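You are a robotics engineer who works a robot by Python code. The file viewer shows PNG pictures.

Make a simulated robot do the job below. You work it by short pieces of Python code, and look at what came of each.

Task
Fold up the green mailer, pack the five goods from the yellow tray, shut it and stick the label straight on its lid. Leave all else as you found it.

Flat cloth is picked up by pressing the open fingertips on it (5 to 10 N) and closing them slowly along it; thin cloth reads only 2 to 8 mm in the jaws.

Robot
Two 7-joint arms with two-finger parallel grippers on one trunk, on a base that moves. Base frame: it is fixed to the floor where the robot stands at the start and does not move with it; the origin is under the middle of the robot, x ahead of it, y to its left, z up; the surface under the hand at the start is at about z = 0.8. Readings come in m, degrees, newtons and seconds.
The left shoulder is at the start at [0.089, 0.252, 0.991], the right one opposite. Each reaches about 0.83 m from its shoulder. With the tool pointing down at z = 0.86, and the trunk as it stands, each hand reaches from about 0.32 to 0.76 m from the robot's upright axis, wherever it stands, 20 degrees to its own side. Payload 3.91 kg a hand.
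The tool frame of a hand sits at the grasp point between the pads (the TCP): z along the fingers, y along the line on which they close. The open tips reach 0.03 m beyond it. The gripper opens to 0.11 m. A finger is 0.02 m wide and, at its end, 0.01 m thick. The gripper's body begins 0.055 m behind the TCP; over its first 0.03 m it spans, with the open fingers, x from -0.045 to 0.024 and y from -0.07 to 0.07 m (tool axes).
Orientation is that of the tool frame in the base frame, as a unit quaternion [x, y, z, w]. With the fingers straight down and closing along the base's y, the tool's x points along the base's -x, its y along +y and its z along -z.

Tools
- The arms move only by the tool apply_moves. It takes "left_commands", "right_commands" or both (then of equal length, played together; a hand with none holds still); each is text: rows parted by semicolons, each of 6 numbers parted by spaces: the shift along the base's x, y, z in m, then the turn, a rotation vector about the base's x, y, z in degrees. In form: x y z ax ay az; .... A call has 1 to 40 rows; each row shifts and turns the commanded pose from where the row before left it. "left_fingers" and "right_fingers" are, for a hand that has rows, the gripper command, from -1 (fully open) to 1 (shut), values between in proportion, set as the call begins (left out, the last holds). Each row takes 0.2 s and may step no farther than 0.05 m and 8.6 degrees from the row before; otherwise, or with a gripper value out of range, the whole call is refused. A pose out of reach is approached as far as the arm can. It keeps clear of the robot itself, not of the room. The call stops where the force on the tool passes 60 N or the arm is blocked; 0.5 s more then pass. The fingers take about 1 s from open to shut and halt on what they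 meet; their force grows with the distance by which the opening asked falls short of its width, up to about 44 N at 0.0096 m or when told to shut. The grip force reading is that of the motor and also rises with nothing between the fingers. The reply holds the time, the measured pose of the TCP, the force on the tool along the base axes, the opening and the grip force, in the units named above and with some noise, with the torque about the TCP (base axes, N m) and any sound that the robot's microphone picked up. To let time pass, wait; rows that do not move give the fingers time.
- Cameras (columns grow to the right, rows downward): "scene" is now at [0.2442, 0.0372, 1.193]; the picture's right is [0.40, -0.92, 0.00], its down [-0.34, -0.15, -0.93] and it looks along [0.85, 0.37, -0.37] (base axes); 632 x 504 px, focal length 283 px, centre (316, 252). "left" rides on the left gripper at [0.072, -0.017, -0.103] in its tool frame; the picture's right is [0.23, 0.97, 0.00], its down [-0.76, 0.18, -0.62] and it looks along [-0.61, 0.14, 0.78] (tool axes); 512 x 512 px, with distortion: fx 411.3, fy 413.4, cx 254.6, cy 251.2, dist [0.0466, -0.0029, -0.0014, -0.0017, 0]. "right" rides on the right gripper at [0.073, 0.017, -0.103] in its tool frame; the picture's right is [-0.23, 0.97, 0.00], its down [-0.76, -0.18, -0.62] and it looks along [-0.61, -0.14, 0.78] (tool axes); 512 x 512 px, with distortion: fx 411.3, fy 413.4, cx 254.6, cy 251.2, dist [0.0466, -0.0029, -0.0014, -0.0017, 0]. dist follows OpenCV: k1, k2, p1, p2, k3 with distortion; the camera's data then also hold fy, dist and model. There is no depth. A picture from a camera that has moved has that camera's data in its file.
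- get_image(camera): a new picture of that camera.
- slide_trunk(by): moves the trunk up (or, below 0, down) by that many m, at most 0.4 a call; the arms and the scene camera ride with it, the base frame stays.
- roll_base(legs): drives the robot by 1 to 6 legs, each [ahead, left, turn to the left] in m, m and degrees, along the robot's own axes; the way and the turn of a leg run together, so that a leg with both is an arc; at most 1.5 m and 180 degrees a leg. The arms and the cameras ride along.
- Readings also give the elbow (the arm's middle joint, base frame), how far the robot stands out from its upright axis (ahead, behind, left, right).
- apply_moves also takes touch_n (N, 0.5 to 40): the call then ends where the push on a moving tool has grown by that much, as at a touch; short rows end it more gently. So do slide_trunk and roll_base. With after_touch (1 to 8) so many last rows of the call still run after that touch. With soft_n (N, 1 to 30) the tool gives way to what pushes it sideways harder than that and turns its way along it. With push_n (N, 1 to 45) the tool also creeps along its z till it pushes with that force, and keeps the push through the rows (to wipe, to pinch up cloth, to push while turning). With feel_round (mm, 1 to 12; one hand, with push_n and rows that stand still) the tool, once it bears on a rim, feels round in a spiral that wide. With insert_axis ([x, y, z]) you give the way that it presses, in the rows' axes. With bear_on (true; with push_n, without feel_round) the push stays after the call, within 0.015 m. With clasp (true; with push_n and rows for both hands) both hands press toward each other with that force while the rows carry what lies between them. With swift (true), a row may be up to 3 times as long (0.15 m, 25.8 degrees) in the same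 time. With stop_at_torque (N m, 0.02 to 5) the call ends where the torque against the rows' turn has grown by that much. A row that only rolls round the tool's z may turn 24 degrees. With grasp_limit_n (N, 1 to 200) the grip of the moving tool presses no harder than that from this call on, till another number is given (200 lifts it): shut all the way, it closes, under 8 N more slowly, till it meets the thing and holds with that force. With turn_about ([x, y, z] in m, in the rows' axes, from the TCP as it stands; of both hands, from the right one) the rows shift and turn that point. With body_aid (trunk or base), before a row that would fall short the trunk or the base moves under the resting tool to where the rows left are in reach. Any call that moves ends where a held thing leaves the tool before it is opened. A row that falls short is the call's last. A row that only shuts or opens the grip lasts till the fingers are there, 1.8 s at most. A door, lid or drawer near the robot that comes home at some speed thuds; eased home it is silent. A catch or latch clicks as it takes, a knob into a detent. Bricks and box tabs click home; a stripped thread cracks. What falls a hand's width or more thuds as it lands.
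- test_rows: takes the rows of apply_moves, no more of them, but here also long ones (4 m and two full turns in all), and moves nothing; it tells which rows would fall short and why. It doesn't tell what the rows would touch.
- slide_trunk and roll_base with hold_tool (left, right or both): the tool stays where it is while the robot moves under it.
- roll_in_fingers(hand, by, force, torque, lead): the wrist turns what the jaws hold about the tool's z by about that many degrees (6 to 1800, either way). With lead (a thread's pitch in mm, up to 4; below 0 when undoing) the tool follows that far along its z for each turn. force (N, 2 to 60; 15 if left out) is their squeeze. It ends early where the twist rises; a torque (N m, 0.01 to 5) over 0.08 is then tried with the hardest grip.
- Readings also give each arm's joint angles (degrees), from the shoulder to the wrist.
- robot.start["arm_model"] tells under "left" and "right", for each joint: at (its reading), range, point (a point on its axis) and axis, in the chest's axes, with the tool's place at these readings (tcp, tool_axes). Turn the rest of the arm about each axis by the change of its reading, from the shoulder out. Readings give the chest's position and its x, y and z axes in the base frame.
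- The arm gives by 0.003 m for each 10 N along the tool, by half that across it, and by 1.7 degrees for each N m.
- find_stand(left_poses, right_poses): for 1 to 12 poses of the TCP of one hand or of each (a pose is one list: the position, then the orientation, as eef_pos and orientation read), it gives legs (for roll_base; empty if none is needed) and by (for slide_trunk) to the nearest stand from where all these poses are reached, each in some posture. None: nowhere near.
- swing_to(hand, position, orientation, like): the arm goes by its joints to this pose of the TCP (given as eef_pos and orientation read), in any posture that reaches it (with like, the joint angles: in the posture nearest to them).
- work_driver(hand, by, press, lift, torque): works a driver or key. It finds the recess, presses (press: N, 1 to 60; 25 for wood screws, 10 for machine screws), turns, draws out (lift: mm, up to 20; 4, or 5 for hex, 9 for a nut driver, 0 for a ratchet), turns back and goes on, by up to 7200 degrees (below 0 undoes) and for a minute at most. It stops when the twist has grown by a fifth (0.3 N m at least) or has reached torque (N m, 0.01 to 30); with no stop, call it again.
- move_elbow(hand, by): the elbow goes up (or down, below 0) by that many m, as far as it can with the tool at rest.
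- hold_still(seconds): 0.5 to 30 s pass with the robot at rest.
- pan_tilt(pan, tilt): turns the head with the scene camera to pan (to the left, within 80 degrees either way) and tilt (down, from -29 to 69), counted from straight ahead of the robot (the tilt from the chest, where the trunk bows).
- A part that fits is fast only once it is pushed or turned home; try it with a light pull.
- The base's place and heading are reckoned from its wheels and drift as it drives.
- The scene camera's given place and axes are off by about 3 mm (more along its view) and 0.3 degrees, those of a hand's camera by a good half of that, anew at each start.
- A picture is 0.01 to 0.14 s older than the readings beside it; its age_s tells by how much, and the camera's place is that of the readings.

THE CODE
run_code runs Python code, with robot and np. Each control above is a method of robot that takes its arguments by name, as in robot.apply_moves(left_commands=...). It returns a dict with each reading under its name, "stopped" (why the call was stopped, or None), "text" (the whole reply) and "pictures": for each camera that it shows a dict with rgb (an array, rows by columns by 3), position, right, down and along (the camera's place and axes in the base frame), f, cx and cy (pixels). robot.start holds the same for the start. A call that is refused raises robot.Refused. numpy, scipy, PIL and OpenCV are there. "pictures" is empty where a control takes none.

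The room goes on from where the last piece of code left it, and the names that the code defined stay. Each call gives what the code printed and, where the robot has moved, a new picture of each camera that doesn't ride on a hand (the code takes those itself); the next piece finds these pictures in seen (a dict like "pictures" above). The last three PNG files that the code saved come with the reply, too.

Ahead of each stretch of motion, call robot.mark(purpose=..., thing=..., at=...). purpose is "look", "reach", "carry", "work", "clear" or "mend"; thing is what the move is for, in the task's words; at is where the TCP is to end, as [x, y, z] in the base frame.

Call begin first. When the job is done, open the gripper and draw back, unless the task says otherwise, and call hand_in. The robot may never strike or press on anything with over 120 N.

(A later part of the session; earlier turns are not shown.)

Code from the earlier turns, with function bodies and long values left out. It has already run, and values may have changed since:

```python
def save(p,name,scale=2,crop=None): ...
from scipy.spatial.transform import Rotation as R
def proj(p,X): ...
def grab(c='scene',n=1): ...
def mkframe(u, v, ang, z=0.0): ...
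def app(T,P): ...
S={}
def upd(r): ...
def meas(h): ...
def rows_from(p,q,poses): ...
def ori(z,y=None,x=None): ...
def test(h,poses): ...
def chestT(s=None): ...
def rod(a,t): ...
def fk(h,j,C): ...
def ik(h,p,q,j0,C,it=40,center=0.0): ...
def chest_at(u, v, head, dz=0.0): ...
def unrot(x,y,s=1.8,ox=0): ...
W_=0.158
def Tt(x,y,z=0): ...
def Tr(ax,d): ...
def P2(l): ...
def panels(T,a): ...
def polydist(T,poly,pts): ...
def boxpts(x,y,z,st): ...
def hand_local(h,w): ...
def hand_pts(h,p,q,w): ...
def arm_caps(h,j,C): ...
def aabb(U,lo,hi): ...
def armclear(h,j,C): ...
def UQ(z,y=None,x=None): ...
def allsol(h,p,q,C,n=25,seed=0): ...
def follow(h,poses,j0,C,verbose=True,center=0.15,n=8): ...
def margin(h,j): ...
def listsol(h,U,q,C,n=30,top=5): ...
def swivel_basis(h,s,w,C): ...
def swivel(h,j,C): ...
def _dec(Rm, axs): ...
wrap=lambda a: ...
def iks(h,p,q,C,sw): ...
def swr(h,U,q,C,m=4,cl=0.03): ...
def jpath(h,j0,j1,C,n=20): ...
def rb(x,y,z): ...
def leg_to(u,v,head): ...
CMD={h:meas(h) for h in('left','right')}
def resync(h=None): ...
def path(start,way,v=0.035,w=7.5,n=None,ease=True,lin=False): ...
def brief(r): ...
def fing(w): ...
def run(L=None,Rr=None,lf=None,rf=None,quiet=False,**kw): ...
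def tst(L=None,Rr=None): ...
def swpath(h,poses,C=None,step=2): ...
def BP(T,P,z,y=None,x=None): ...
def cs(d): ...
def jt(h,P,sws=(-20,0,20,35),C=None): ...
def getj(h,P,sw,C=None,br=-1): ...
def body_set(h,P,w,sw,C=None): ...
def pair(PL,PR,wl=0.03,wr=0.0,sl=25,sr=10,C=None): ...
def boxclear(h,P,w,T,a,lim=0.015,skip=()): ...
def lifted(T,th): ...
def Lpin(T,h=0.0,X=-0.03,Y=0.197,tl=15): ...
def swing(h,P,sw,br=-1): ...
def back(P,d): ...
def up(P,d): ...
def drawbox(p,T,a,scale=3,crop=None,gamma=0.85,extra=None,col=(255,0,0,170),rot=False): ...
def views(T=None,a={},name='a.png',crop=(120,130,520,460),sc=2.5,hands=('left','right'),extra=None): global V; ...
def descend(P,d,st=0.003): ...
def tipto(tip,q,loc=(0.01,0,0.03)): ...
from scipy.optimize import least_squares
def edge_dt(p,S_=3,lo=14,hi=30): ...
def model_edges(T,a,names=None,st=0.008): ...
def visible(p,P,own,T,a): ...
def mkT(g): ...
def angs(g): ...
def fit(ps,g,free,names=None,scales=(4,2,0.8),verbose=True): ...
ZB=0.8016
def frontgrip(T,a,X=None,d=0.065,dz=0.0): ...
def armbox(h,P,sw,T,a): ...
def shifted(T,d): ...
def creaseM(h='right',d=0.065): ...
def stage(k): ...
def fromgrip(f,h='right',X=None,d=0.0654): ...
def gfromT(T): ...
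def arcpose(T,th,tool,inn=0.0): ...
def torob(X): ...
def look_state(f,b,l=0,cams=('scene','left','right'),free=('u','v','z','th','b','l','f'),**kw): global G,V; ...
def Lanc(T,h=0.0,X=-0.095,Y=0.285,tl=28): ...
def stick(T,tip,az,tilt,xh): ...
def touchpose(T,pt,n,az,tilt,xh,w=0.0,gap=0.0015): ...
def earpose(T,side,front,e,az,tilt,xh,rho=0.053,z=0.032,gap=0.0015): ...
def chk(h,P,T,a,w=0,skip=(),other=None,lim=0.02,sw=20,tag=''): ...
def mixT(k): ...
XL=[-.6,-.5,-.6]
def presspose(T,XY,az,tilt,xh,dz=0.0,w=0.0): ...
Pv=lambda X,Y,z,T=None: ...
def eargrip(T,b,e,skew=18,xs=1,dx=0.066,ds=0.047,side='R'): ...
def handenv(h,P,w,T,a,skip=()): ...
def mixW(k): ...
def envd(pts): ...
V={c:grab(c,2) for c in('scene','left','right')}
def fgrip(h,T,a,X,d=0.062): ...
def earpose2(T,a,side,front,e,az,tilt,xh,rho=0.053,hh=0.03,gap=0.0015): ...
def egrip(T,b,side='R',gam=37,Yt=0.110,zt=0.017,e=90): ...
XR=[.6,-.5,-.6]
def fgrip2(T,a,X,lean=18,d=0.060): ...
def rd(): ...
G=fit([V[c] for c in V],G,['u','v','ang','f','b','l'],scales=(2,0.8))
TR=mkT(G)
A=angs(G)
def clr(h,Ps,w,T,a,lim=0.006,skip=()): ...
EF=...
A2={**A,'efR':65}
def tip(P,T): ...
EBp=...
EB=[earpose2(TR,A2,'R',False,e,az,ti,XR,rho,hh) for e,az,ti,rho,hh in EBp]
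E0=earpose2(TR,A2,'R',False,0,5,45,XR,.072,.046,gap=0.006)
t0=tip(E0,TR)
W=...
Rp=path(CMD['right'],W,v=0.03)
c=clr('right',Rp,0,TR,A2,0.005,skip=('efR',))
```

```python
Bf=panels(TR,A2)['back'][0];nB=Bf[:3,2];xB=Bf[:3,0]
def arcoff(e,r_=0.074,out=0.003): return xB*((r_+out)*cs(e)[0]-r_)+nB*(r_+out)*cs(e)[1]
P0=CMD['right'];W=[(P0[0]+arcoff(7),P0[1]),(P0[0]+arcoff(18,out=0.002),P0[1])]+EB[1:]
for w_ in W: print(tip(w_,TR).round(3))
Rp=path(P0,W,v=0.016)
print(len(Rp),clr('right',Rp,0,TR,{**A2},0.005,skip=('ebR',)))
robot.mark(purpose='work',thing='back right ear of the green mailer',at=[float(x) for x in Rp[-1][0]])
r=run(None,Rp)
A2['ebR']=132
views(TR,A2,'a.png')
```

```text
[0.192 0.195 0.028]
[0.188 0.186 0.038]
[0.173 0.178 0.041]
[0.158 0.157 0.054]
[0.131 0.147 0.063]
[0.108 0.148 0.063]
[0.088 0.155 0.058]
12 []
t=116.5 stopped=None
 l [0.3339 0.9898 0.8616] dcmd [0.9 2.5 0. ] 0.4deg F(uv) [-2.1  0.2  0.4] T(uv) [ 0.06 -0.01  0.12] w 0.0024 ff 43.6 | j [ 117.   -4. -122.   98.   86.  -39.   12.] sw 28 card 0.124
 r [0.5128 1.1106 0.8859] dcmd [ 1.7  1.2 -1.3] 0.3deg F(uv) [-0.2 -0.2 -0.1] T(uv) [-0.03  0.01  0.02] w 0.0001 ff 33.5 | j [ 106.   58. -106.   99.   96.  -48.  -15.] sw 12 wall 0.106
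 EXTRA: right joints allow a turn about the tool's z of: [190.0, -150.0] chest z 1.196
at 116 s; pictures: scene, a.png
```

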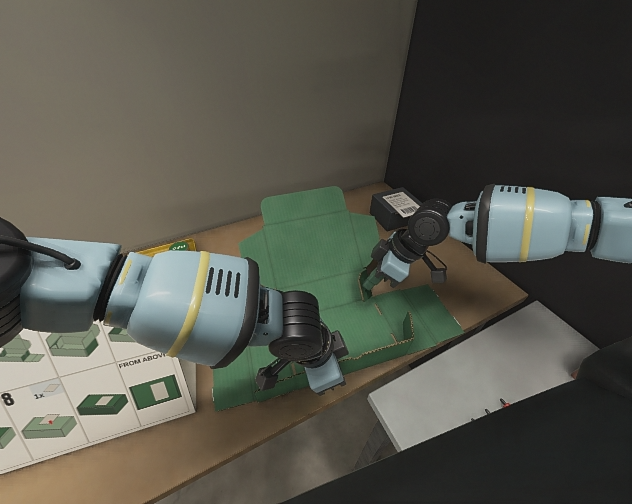

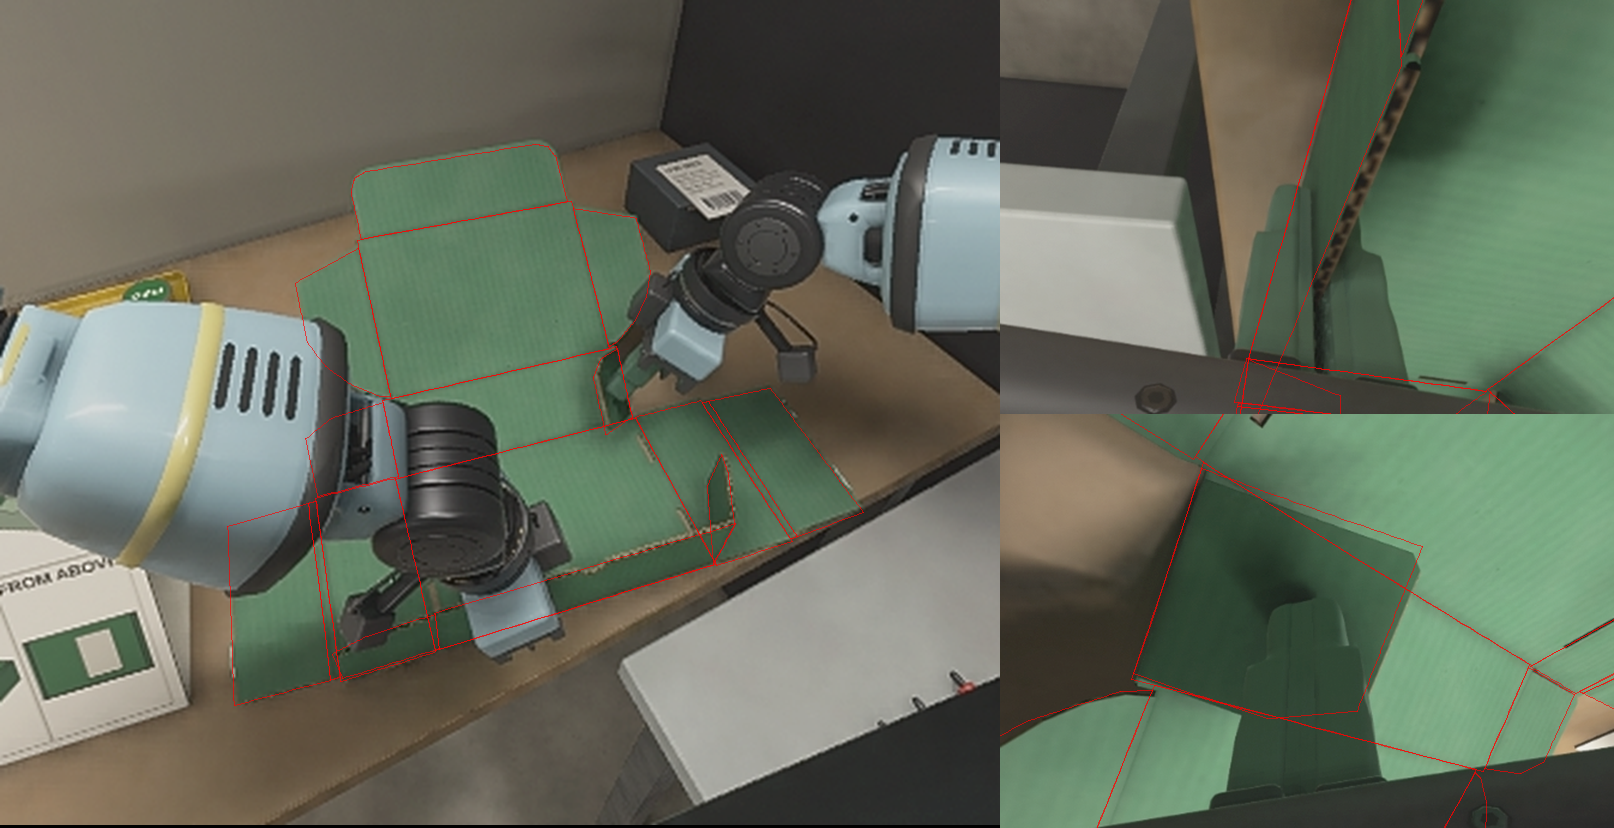

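```python
TL=mkframe(0.478,0.968,10,ZB)
GRIP=np.linalg.inv(TR)@np.r_[np.c_[CMD['left'][1].as_matrix(),CMD['left'][0]],[[0,0,0,1]]]
def mat(P): return np.r_[np.c_[P[1].as_matrix(),P[0]],[[0,0,0,1]]]
def pose(M): return M[:3,3].copy(),R.from_matrix(M[:3,:3])
A2.update(ebR=65,b=43,l=-6)
def Tint(t,Ta=(G['u'],G['v'],G['ang']),Tb=(0.478,0.968,10)): return mkframe(*(np.array(Ta)*(1-t)+np.array(Tb)*t),ZB)
PLe=pose(TL@GRIP)
for b in(43,60,75,90):
    chk('right',egrip(TL,b),TL,{**A2,'b':b,'ebR':90 if b>43 else 65},0.07 if b==43 else 0.003,skip=('ebR',),other=PLe,sw=12,tag='b%d'%b)
    print('     ',armbox('right',egrip(TL,b),12,TL,{**A2,'b':b}))
print(tst([pose(Tint(t)@GRIP) for t in np.linspace(.1,1,10)]))
chk('left',PLe,TL,A2,0.003,skip=('front',))
# left-hand work at TL
a={**A2,'b':90,'f':90,'ebR':90}
PRh=egrip(TL,90)
for e,az,ti in((0,215,28),(45,205,28),(90,190,28),(130,175,28)):
    chk('left',earpose2(TL,a,'L',True,e,az,ti,[-.7,-.3,-.5]),TL,{**a,'efL':e},0,skip=('efL',),other=PRh,sw=22,tag='efL%d'%e)
for e,az,ti in((0,175,42),(30,180,42),(60,190,38),(90,200,35),(130,215,32)):
    chk('left',earpose2(TL,a,'L',False,e,az,ti,XL),TL,{**a,'ebL':e,'efL':65},0,skip=('ebL',),other=PRh,sw=22,tag='ebL%d'%e)
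```

```text
b43 [0.569 1.129 0.878] .......###|#|####...... [ 93. -82.  13.] 0.11 []
      ('ebR', np.float64(0.126), ('wall', np.float64(0.161)))
b60 [0.573 1.108 0.87 ] ....######|#|###XX..... [ 83. -64.  22.] 0.089 []
      ('ebR', np.float64(0.126), ('wall', np.float64(0.115)))
b75 [0.576 1.092 0.858] kkkkk#####|#|###XX..... [ 67. -49.  30.] 0.083 []
      ('efR', np.float64(0.108), ('wall', np.float64(0.091)))
b90 [0.578 1.079 0.843] kkkkkk##bb|#|###XXX.... [ 44. -35.  43.] 0.083 ['fp-base 11', 'fm-base 11', 'cam-front 16', 'fm-efR 13', 'body-efR 4', 'cam-efR 20', 'fp-wR 12', 'fm-wR 11', 'fp-wood 13', 'fm-wood 13']
      ('front', np.float64(0.066), ('bons', np.float64(0.077)))
every row is in reach
 [0.426 0.956 0.862] ....######|#|#......... [ 79. -51.  38.] None []
efL0 [0.302 0.915 0.858] ##########|#|####...... [ 44. -66. 100.] 0.188 []
efL45 [0.299 0.959 0.858] ##########|#|#####..... [ 44. -57.  90.] 0.199 []
efL90 [0.327 0.993 0.858] ##########|#|#####..... [ 53. -44.  76.] 0.169 []
efL130 [0.363 0.999 0.858] .#########|#|#####..... [ 68. -36.  60.] 0.136 []
ebL0 [0.26  1.106 0.854] cccccccccc|c|cccc...... [ 74. -17.  45.] 0.24 ['body-dL 11', 'wrist-card 11']
ebL30 [0.267 1.074 0.854] ##########|#|####...... [ 43. -21.  78.] 0.231 []
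ebL60 [0.288 1.051 0.855] ##########|#|#####..... [ 36. -35.  91.] 0.205 []
ebL90 [0.316 1.04  0.856] ##########|#|#####..... [ 40. -44.  95.] 0.17 ['fm-efL 14', 'body-dL 14']
ebL130 [0.357 1.05  0.857] .#########|#|#####..... [ 49. -52.  91.] 0.117 ['body-dL 5']
at 116 s; pictures: scene
```

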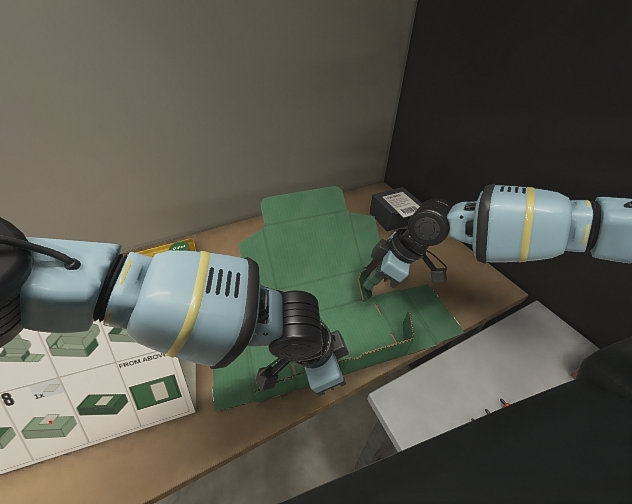

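```python
TLp=(0.485,0.968,10);TL=mkframe(*TLp,ZB);TRp=(G['u'],G['v'],G['ang'])
def rel(T,P): return pose(np.linalg.inv(T)@mat(P))
def absP(T,P): return pose(T@mat(P))
Pe=egrip(TR,43)
W=[stick(TR,[.135,.142,.085],-15,25,[.45,-.7,-.4]),back(Pe,0.072)]
Rb=path(CMD['right'],W,n=10)
N=len(Rb);ts=np.cumsum([.3,.7,1,1,1,1,1,1,.7,.3]);ts=ts/ts[-1]
Lp=[pose(Tint(t,TRp,TLp)@GRIP) for t in ts];Rp=[absP(Tint(t,TRp,TLp),rel(TR,P)) for t,P in zip(ts,Rb)]
print(N,clr('right',Rb,0,TR,A2,0.012),tip(Rb[-1],TR).round(3))
for i in(0,3,6,9): print(pair(Lp[i],Rp[i],0,0))
print(tst(Lp,Rp))
```

```text
11 [(1, ['fm-ebR 8']), (2, ['fm-ebR 3']), (3, ['fm-ebR 7']), (4, ['fm-ebR 11'])] [0.118 0.15  0.118]
(0.118, True, True)
(0.16, True, True)
(0.151, True, True)
(0.135, True, True)
every row is in reach
at 116 s; pictures: scene
```

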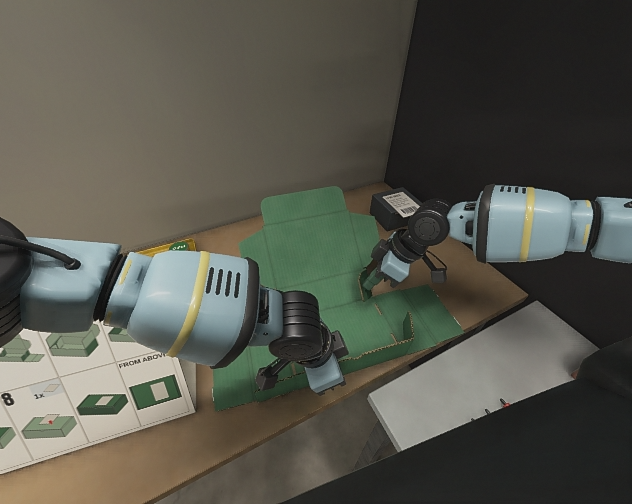

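```python
ts=np.cumsum([.3,.7,1,1,1,1,1,1,1,.7,.3]);ts=ts/ts[-1];assert len(ts)==len(Rb)
Lp=[pose(Tint(t,TRp,TLp)@GRIP) for t in ts];Rp=[absP(Tint(t,TRp,TLp),rel(TR,P)) for t,P in zip(ts,Rb)]
robot.mark(purpose='carry',thing='green mailer',at=[float(x) for x in Lp[-1][0]])
r=run(Lp,Rp)
G.update(u=TLp[0],v=TLp[1],ang=TLp[2],efR=65,ebR=65,b=43)
views(mkT(G),angs(G),'a.png')
G=fit([V[c] for c in V],G,['u','v','ang','f','b','l','efR','ebR'],scales=(3,1.5,0.8))
views(mkT(G),angs(G),'a.png')
```

```text
t=120.3 stopped=None
 l [0.433  0.9578 0.8641] dcmd [-0.1  1.5  2.5] 0.3deg F(uv) [-0.3  0.3  1.1] T(uv) [ 0.08 -0.16 -0.04] w 0.0024 ff 44.1 | j [ 84. -14. -90.  81.  54. -76.  25.] sw -22 card 0.108
 r [0.5757 1.142  0.9492] dcmd [1.5 0.4 0.5] 0.2deg F(uv) [-0.2  0.1  0.5] T(uv) [-0.04  0.04 -0.03] w 0.0001 ff 33.8 | j [ 118.   41. -111.   73.  102.  -86.   11.] sw 17 wall 0.164
 EXTRA: left joints allow a turn about the tool's z of: [160.0, -100.0] | right joints allow a turn about the tool's z of: [160.0, -180.0] chest z 1.195
{'u': 0.4839, 'v': 0.9671, 'ang': 10.1, 'f': 88.1, 'b': 42.4, 'l': -6.1, 'efR': 64.9, 'ebR': 69.0} med 5.2 inl 0.33 688
at 120 s; pictures: scene, a.png
```

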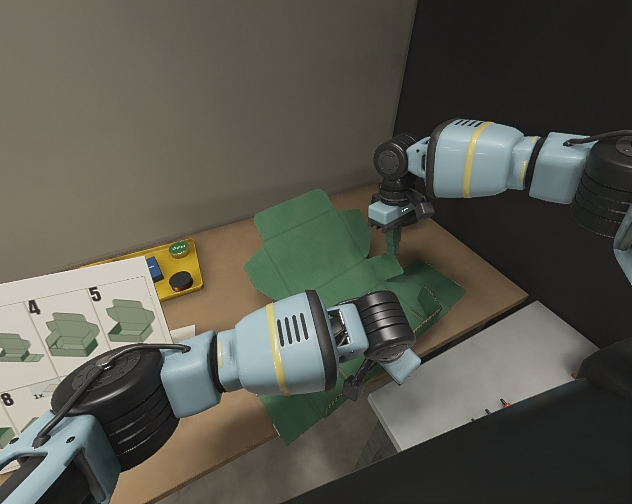

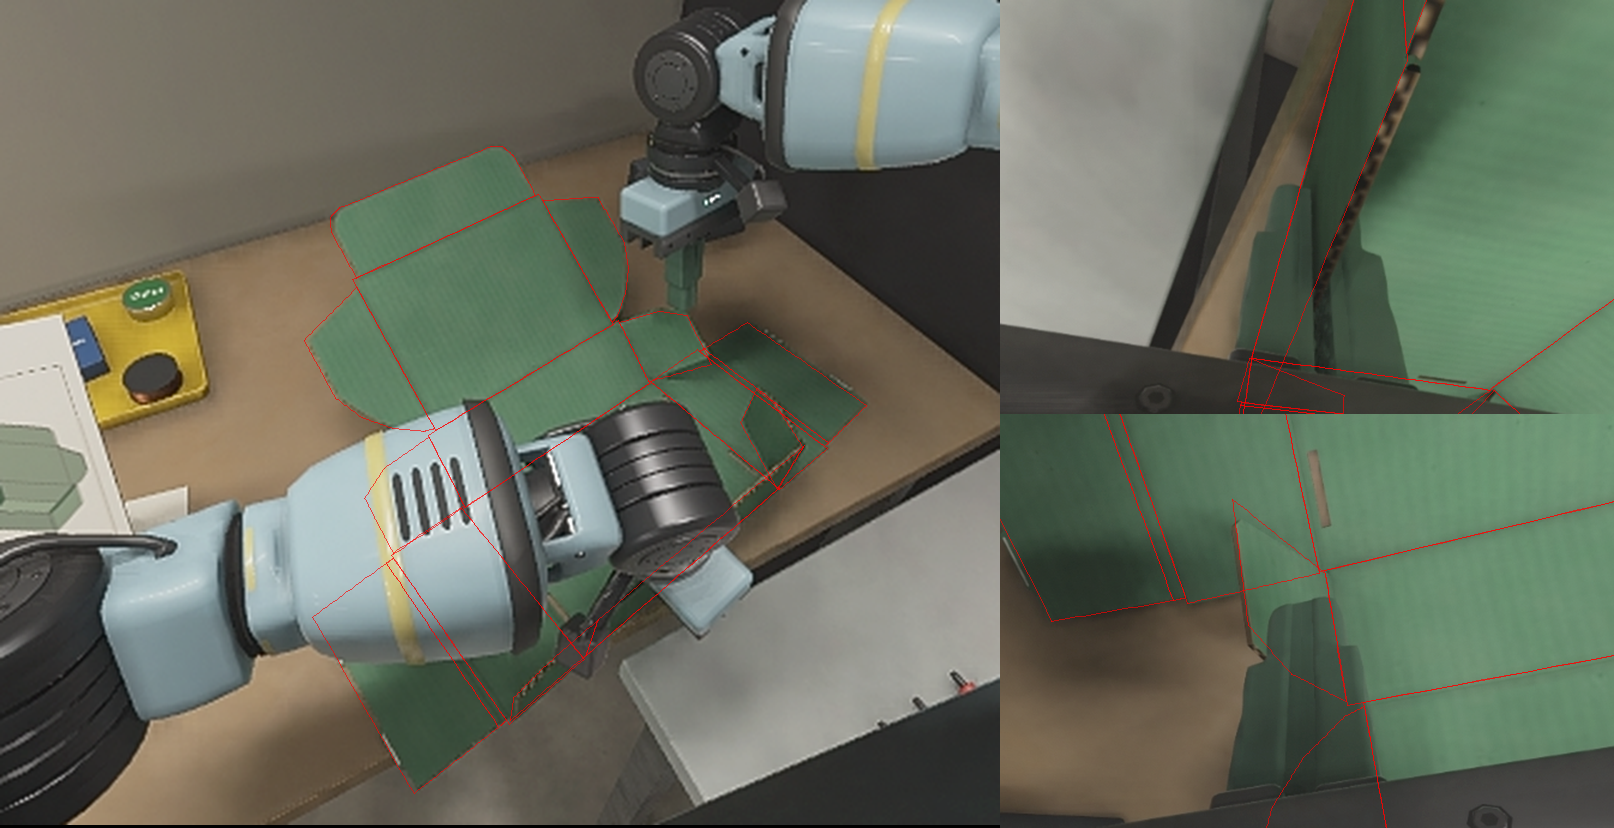

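```python
TL=mkT(G);A=angs(G)
Pe=egrip(TL,G['b'])
Rp=path(CMD['right'],[Pe],n=6)
c=clr('right',Rp,0.08,TL,A,0.008);print(c);assert not c
robot.mark(purpose='reach',thing='back right ear of the green mailer',at=[float(x) for x in Pe[0]])
Rp=[(CMD['right'][0]*(1-t)+Pe[0]*t,Pe[1]) for t in(0.04,0.14,0.34,0.6,0.85,1.0)]
r=run(None,Rp,rf=fing(0.08))
views(TL,A,'a.png')
```

```text
[]
t=122.0 stopped=None
 l [0.4329 0.9581 0.8641] dcmd [-0.2  1.8  2.5] 0.3deg F(uv) [-0.6 -0.3  0.8] T(uv) [ 0.05 -0.01 -0.03] w 0.0024 ff 44.5 | j [ 84. -14. -90.  81.  54. -76.  25.] sw -22 card 0.107
 r [0.5771 1.1305 0.8772] dcmd [ 2.2  1.1 -0.8] 0.4deg F(uv) [-0.4  0.4 -0.5] T(uv) [ 0.01 -0.02  0.  ] w 0.0799 ff 0.0 | j [ 111.   40. -113.   72.  100.  -78.   11.] sw 20 wall 0.166
 EXTRA: right joints allow a turn about the tool's z of: [160.0, -180.0] chest z 1.194
at 122 s; pictures: scene, a.png
```

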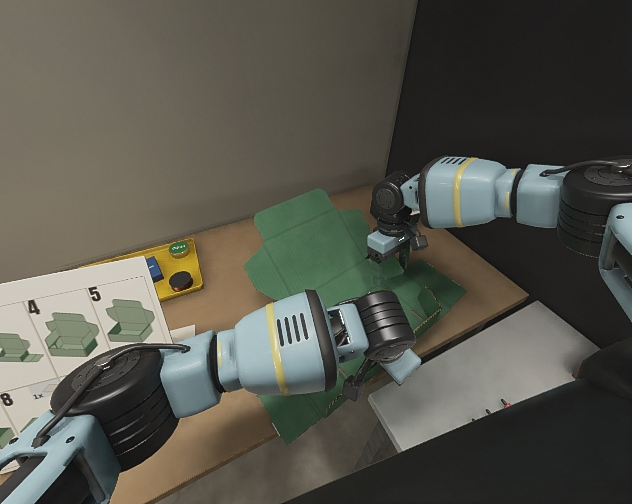

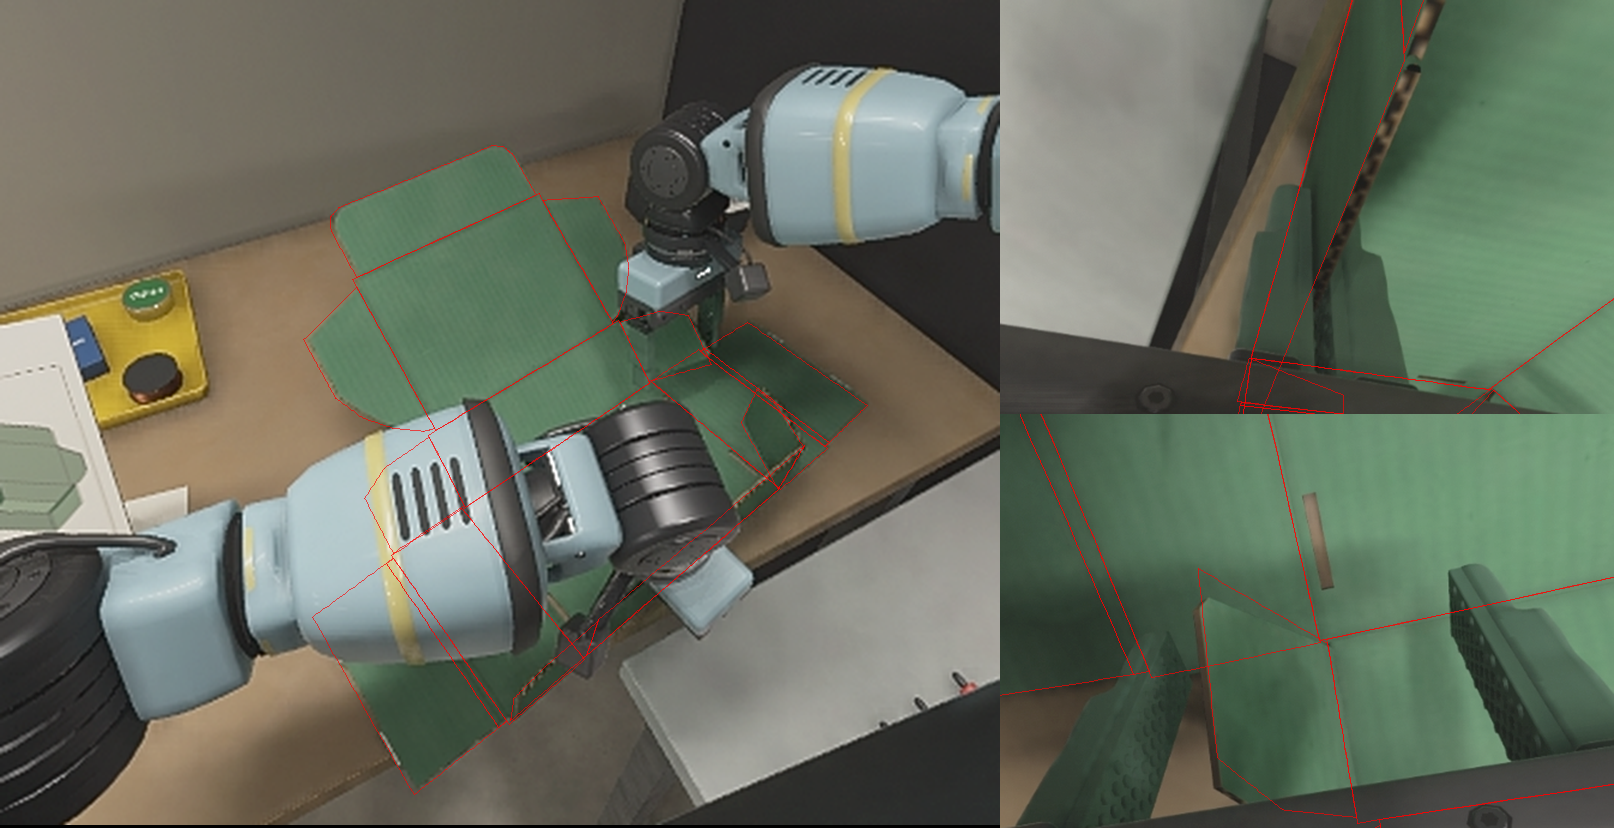

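```python
p=V['right']
for b0,l0 in((42,-6),(38,-1),(35,3)):
    g=fit([V['right'],V['scene']],{**G,'b':b0,'l':l0},['b','l','ebR'],names=['ebR','lid','tuck','dL','dR'],scales=(3,1.5,0.8))
Ef=lambda g:panels(TL,angs(g))['ebR'][0]
obs=np.array([[(1208-1000)/1.2,(598-414)/1.2],[(1218-1000)/1.2,(790-414)/1.2]])
s=least_squares(lambda x:(proj(p,app(Ef({**G,'b':x[0],'ebR':x[1]}),[[.074,.002,0],[.074,.055,0]]))-obs).ravel(),[40,69]);print(s.x,s.fun)
drawbox(p,TL,angs({**G,'b':s.x[0],'ebR':s.x[1]}),2.5,(0,0,512,345)).save('b.png')
```

```text
{'b': 36.7, 'l': 1.9, 'ebR': 67.7} med 5.66 inl 0.32 242
{'b': 36.7, 'l': 1.9, 'ebR': 67.7} med 5.67 inl 0.32 242
{'b': 36.7, 'l': 1.9, 'ebR': 67.7} med 5.65 inl 0.32 241
[36.02   68.1502] [-7.6466 -1.7317  6.268   0.1496]
at 122 s; pictures: b.png
```

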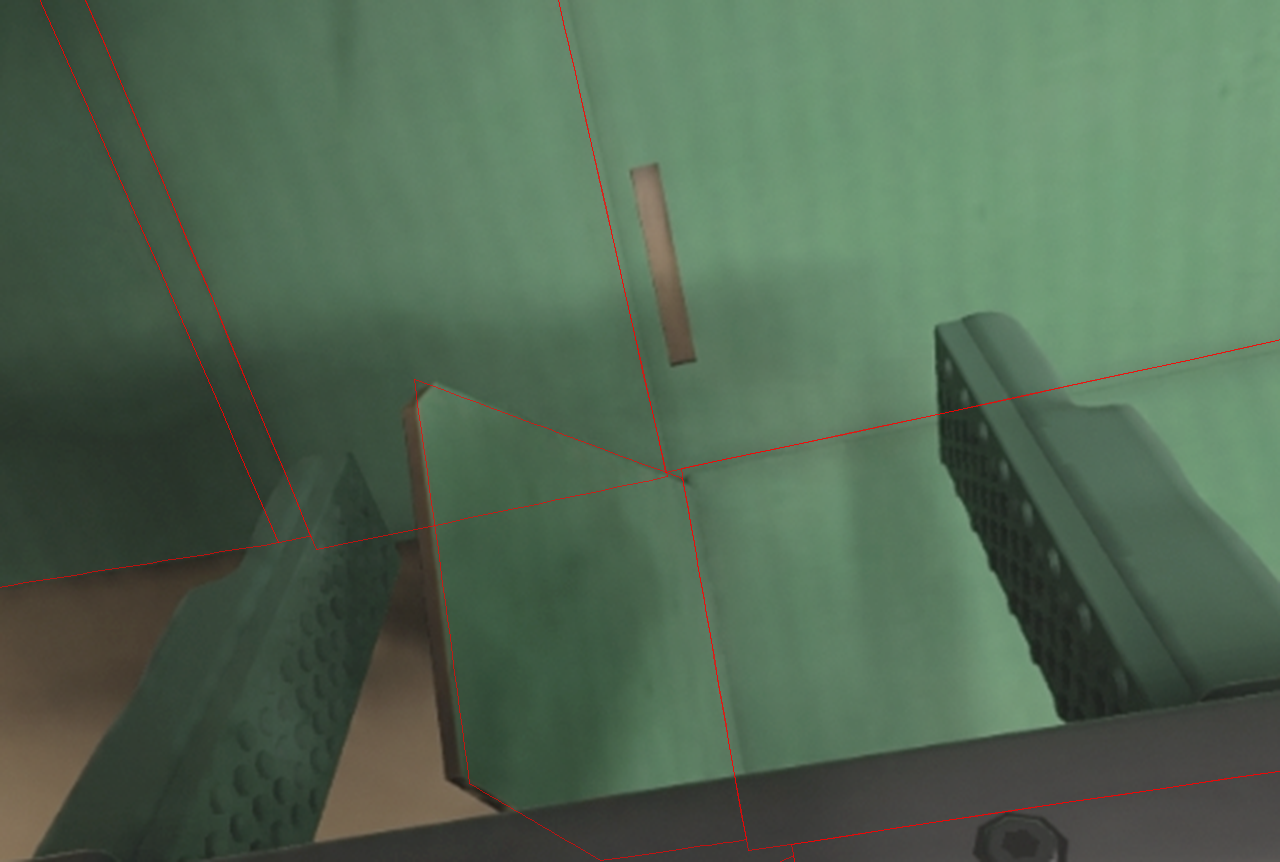

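```python
G.update(b=36.5,l=2,ebR=90);A=angs(G)
Pe=egrip(TL,36.5)
print(tst(None,[Pe]))
robot.mark(purpose='work',thing='back wall of the green mailer',at=[float(x) for x in egrip(TL,90)[0]])
r=run(None,[egrip(TL,39),Pe,Pe,Pe],rf=1,grasp_limit_n=60)
g=fit([grab('right',2),grab('scene',2)],G,['b','l'],names=['ebR','lid','tuck','dL','dR'],scales=(3,1.5,0.8))
views(TL,angs(g),'a.png')
```

```text
every row is in reach
t=122.9 stopped=None
 l [0.433  0.9582 0.864 ] dcmd [-0.1  1.9  2.4] 0.1deg F(uv) [0.2 0.6 0.1] T(uv) [ 0.09 -0.06 -0.04] w 0.0024 ff 43.9 | j [ 84. -14. -90.  81.  54. -76.  25.] sw -22 card 0.107
 r [0.5736 1.138  0.8785] dcmd [ 0.1  0.9 -0.6] 0.6deg F(uv) [-0.5 -1.5  0.3] T(uv) [-0.03  0.04  0.07] w 0.0022 ff 43.6 | j [ 110.   34. -113.   63.  103.  -85.    7.] sw 20 lab 0.188
 EXTRA: right joints allow a turn about the tool's z of: [170.0, -180.0] chest z 1.194
{'b': 35.7, 'l': 0.9} med 3.46 inl 0.34 218
at 123 s; pictures: scene, a.png
```

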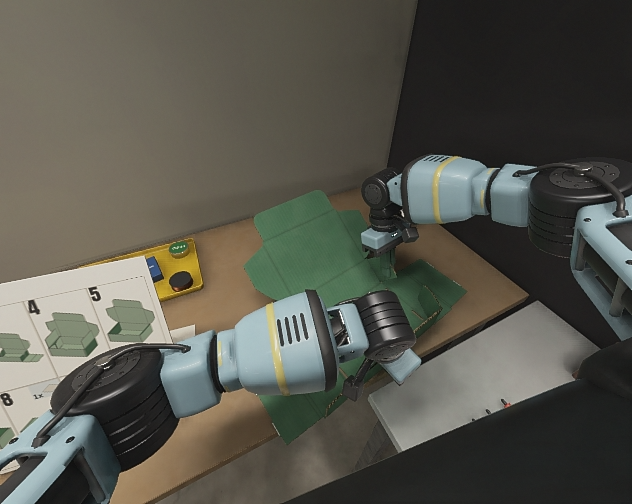

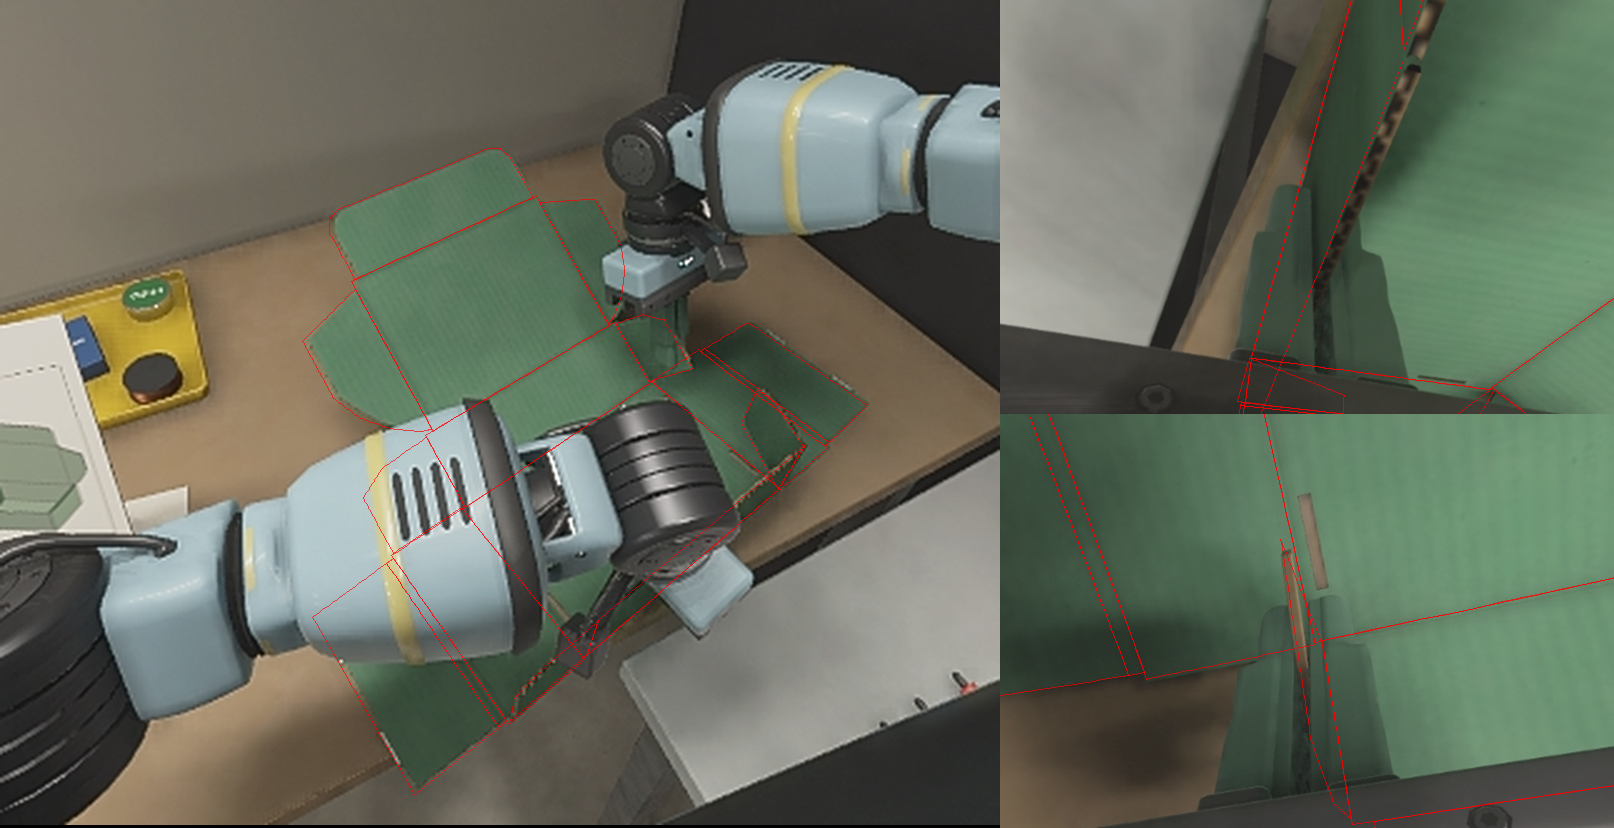

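```python
r=run(None,[egrip(TL,b) for b in(40,47,55,63,71,78,83,86,88)])
G.update(b=87.5,l=2);A=angs(G)
views(TL,A,'a.png')
print(S['right_contact_force'],S['left_contact_force'])
```

```text
t=125.0 stopped=None
 l [0.4331 0.9576 0.8637] dcmd [-0.   1.3  2.1] 0.3deg F(uv) [ 0.1  0.  -0.4] T(uv) [ 0.03  0.   -0.11] w 0.0024 ff 43.6 | j [ 84. -14. -90.  81.  54. -76.  24.] sw -22 card 0.110
 r [0.5849 1.0795 0.8467] dcmd [ 1.2 -0.3  1.9] 0.5deg F(uv) [-0.1  0.1 -0.8] T(uv) [-0.1  -0.03  0.  ] w 0.0022 ff 43.9 | j [ 101.   69. -112.  109.   49.  -33.   44.] sw 18 wall 0.079
 EXTRA: right joints allow a turn about the tool's z of: [140.0, -240.0] chest z 1.197
[0.0, 0.2, -0.8] [0.1, -0.1, -0.4]
at 125 s; pictures: scene, a.png
```

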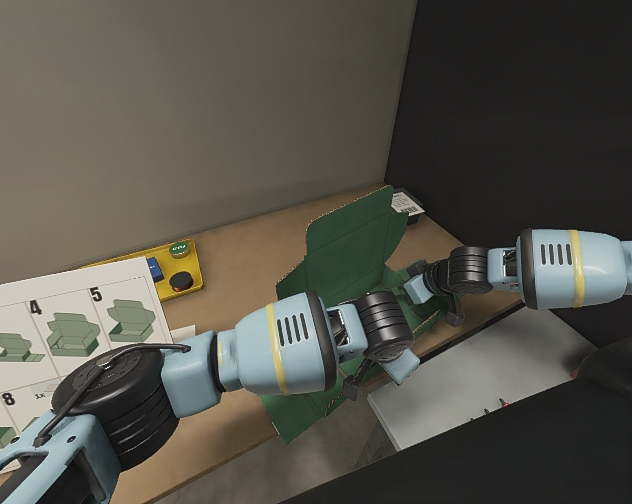

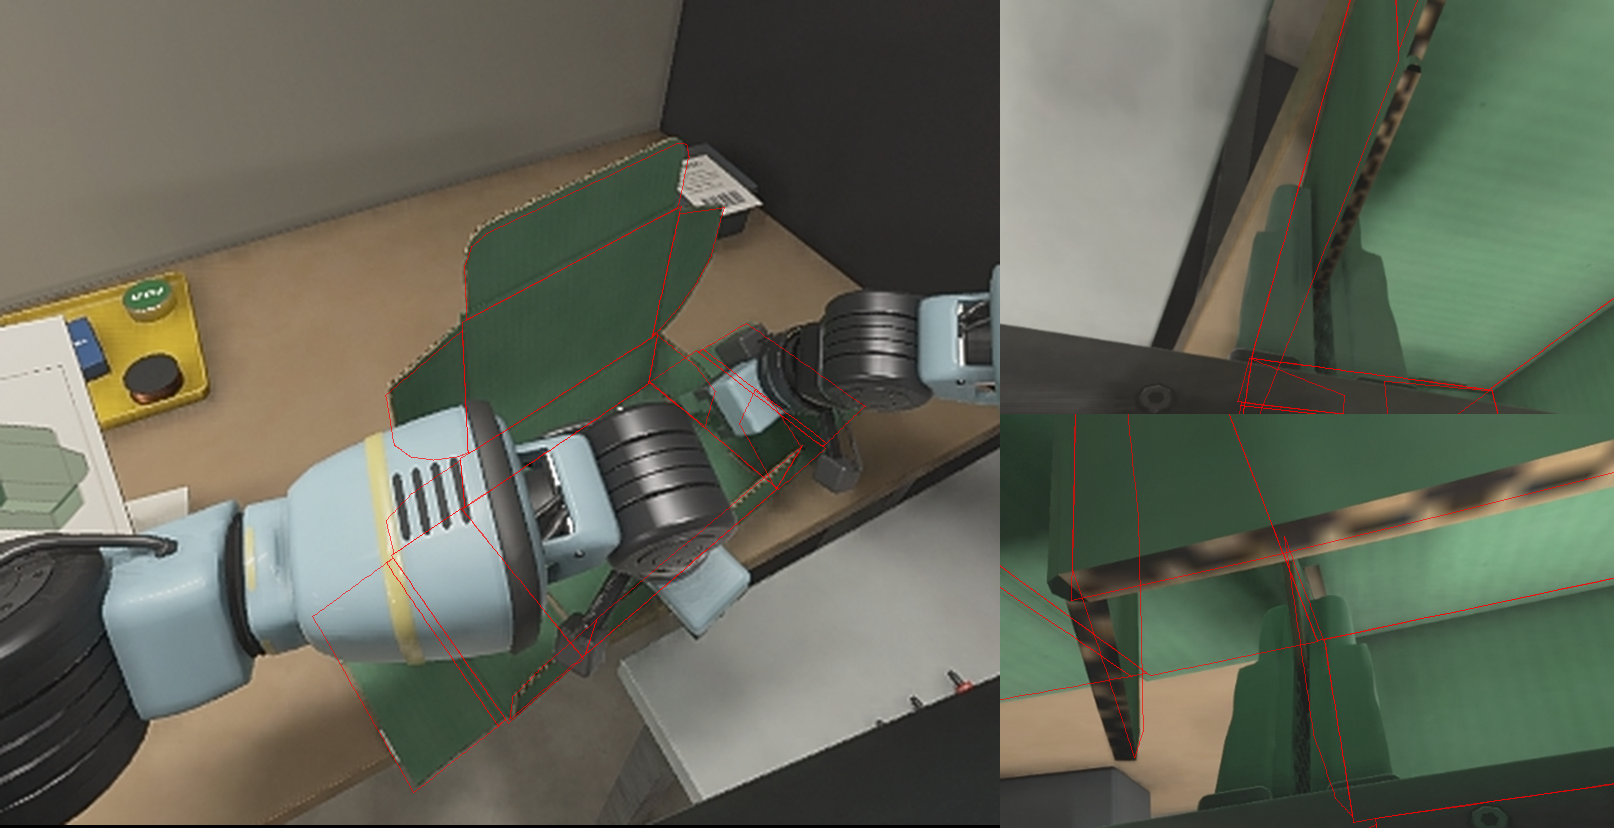

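```python
def rotX(T,P,Y,d,z=0): return pose(T@Tt(0,Y,z)@Tr('x',d)@Tt(0,-Y,-z)@np.linalg.inv(T)@mat(P))
def FB(h,T,mean=False):
    F=np.array(S[h+('_mean force' if mean else '_contact_force')]);return (T[:3,:3].T@F).round(1),(T[:3,:3].T@np.array(S[h+'_ft_torque'])).round(2)
Lp=[rotX(TL,CMD['left'],0,-d) for d in(1.2,2.0,2.4)]
Rp=[egrip(TL,b) for b in(89.5,91,91.8)]
r=run(Lp,Rp)
print(FB('left',TL),FB('right',TL))
G.update(b=90.5,f=90.5);A=angs(G)
V={c:grab(c,2) for c in('scene','left','right')}
g=fit([V['scene']],G,['b','l'],names=['lid','tuck','dL','dR'],scales=(3,1.5,0.8))
save(V['right'],'b.png',2.4,(0,0,512,400))
```

```text
t=126.1 stopped=None
 l [0.4308 0.959  0.8615] dcmd [-1.8  0.2 -0.1] 0.2deg F(uv) [0.6 0.4 0.1] T(uv) [ 0.09 -0.02 -0.13] w 0.0024 ff 44.1 | j [ 83. -14. -89.  80.  56. -76.  23.] sw -23 card 0.109
 r [0.5844 1.0778 0.84  ] dcmd [ 0.3  0.7 -0.5] 0.7deg F(uv) [-0.8  0.1 -0.2] T(uv) [-0.21 -0.07  0.13] w 0.0022 ff 44.3 | j [  97.   70. -110.  110.   40.  -30.   50.] sw 18 wall 0.078
 EXTRA: left joints allow a turn about the tool's z of: [200.0, -110.0] | right joints allow a turn about the tool's z of: [140.0, -250.0] chest z 1.197
(array([0.7, 0.2, 0.1]), array([ 0.09, -0.04, -0.13])) (array([-0.8,  0.3, -0.2]), array([-0.22, -0.03,  0.13]))
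{'b': 94.7, 'l': -4.3} med 3.49 inl 0.36 195
at 126 s; pictures: scene, b.png
```

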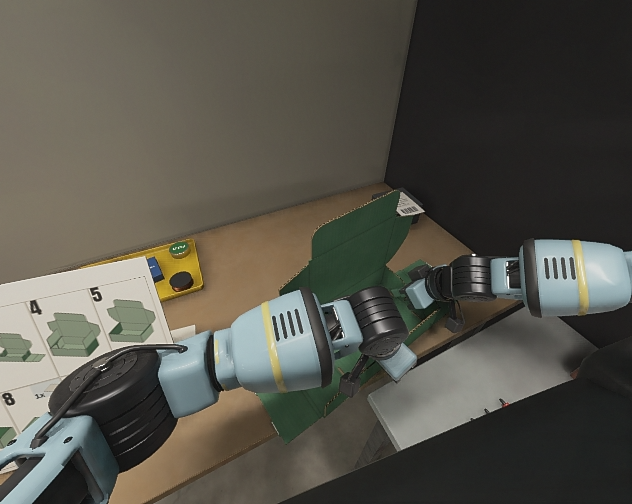

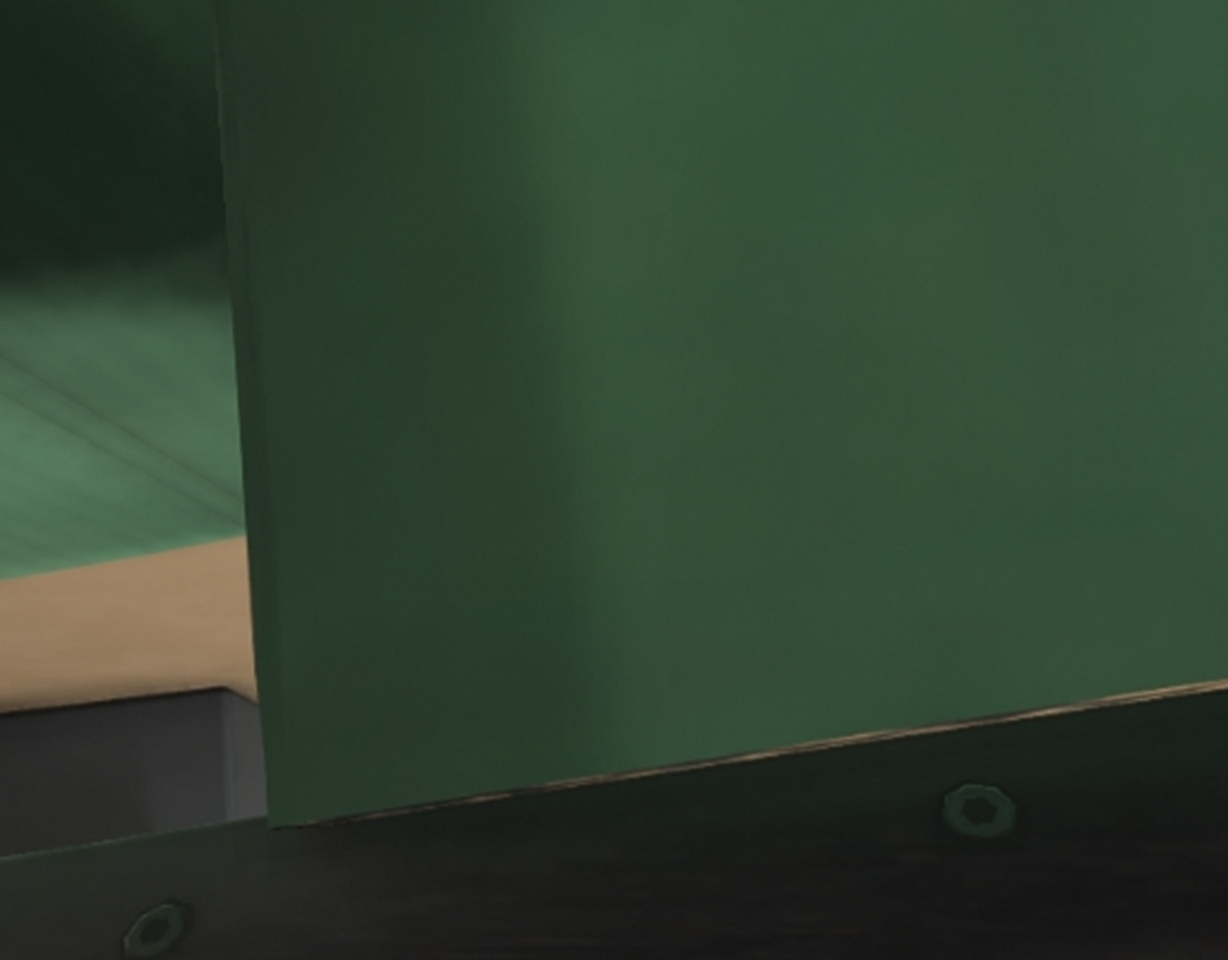

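```python
def cop(h,T):
    F=T[:3,:3].T@np.array(S[h+'_contact_force']);M=T[:3,:3].T@np.array(S[h+'_ft_torque']);p=rel(T,meas(h))[0]
    M0=M+np.cross(p,F);print('F',F.round(1),'M',M.round(2),'p',p.round(4),'CoP X %.3f Y %.3f'%(-M0[1]/F[2],M0[0]/F[2]))
P=CMD['right']
r=run(None,[up(P,-.002),up(P,-.004)])
cop('right',TL);print(FB('left',TL))
save(grab('right',2),'b.png',2.0,(0,150,512,400))
```

```text
t=126.7 stopped=None
 l [0.4309 0.9591 0.8614] dcmd [-1.8  0.3 -0.2] 0.2deg F(uv) [ 1.4  2.1 -1.3] T(uv) [ 0.04  0.01 -0.15] w 0.0024 ff 44.2 | j [ 83. -14. -89.  80.  56. -75.  23.] sw -23 card 0.109
 r [0.5846 1.0776 0.8396] dcmd [0.5 0.5 3.1] 0.7deg F(uv) [-1.8 -1.8 10. ] T(uv) [-0.28 -0.06  0.13] w 0.0022 ff 43.8 | j [  97.   70. -110.  110.   40.  -29.   50.] sw 18 wall 0.079
 EXTRA: right joints allow a turn about the tool's z of: [140.0, -250.0] chest z 1.198
F [-2.1 -1.5 10. ] M [-0.29 -0.01  0.13] p [0.1186 0.0911 0.038 ] CoP X 0.127 Y 0.068
(array([ 1.8,  1.8, -1.3]), array([ 0.04,  0.  , -0.15]))
at 127 s; pictures: scene, b.png
```

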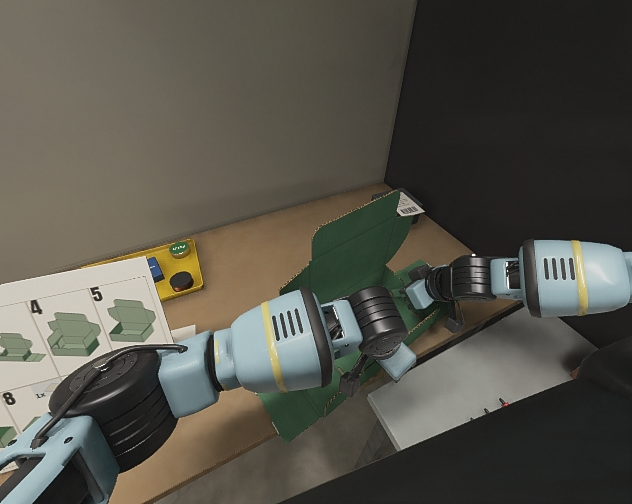

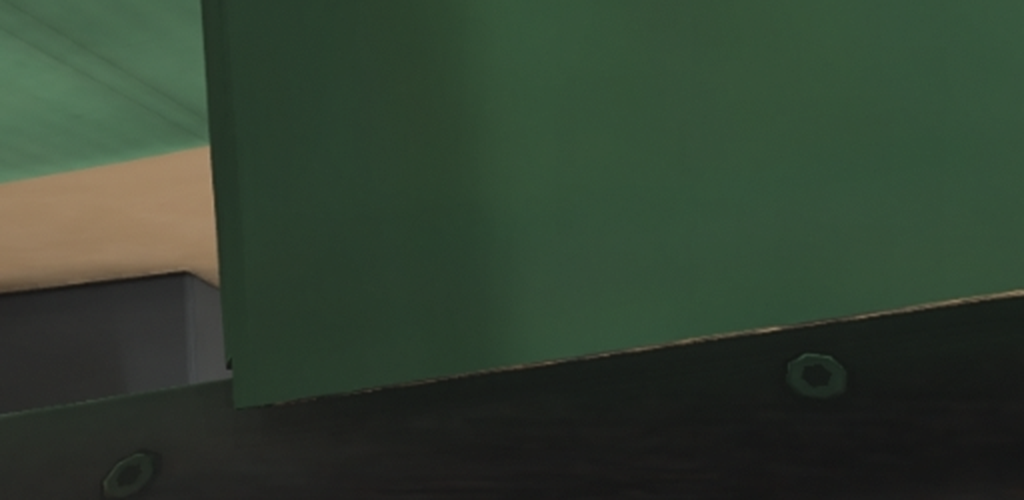

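```python
def jawpose(T,C,lam,w,sy,side=-1):
    """hand leaning outward by lam, closing along Y; C = inner upper tip corner of the finger on side sy (+1 back)"""
    c,s=cs(lam);z=np.array([-side*s,0,-c]);x=np.array([side*c,0,-s]);t=np.array(C)+0.01*x-np.array([0,sy*w/2,0])
    return BP(T,t-0.03*z,z,x=x)
def earC(front,e,rho=0.052,z=0.036,gap=0.0015,side=-1):
    c,s=cs(e);f=1 if front else -1
    return [side*(.118+rho*c+gap*s),(0 if front else W_)+f*(rho*s-gap*c),z]
WO=0.05
A=angs(G);PRh=CMD['right']
SF=[jawpose(TL,earC(True,e),30,WO,-1) for e in(0,15,30,45,60,75,87,95)]
SB=[jawpose(TL,earC(False,e),35,WO,1) for e in(0,15,30,45,60,75,87,95)]
for P,e in list(zip(SF,(0,15,30,45,60,75,87,95)))[::2]: chk('left',P,TL,{**A,'efL':e},WO,skip=('efL',),other=PRh,sw=-10,tag='f%d'%e)
for P,e in zip(SB,(0,15,30,45,60,75,87,95)): chk('left',P,TL,{**A,'efL':95,'ebL':e},WO,skip=('ebL',),other=PRh,sw=-10,tag='b%d'%e)
F0=jawpose(TL,earC(True,0,gap=0.008),30,WO,-1)
Lp=path(CMD['left'],[up(jawpose(TL,[-.10,-.018,.036],24,WO,-1),0.002),F0],v=0.03)
print(len(Lp),clr('left',Lp,WO,TL,A,0.006),tst(Lp+SF))
```

```text
f0 [0.289 0.956 0.859] ##########|#|#####..... [ 45. -62.  38.] 0.228 []
f30 [0.291 0.983 0.859] ##########|#|#####..... [ 48. -60.  33.] 0.222 []
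f60 [0.305 1.006 0.859] ##########|#|#####..... [ 51. -58.  29.] 0.203 []
f87 [0.327 1.017 0.859] ##########|#|#####..... [ 54. -57.  27.] 0.18 ['body-dL 14']
b0 [0.268 1.065 0.856] ##########|#|####...... [ 56. -50.  16.] 0.234 []
b15 [0.272 1.052 0.856] ##########|#|#####..... [ 54. -51.  19.] 0.23 ['body-dL 20']
b30 [0.279 1.041 0.856] ##########|#|#####..... [ 52. -51.  22.] 0.224 ['body-dL 15']
b45 [0.288 1.031 0.856] ##########|#|#####..... [ 50. -52.  24.] 0.215 ['body-dL 9']
b60 [0.3   1.025 0.856] ##########|#|#####..... [ 49. -52.  26.] 0.204 ['body-dL 4']
b75 [0.313 1.021 0.856] ##########|#|#####..... [ 49. -52.  27.] 0.191 ['fm-efL 19', 'body-dL 9']
b87 [0.324 1.021 0.856] ##########|#|#####..... [ 49. -52.  28.] 0.18 ['fm-efL 8', 'body-dL 10']
b95 [0.331 1.022 0.856] ##########|#|#####..... [ 50. -52.  27.] 0.173 ['fm-efL 1', 'body-dL 10']
7 [] every row is in reach
at 127 s; pictures: scene
```

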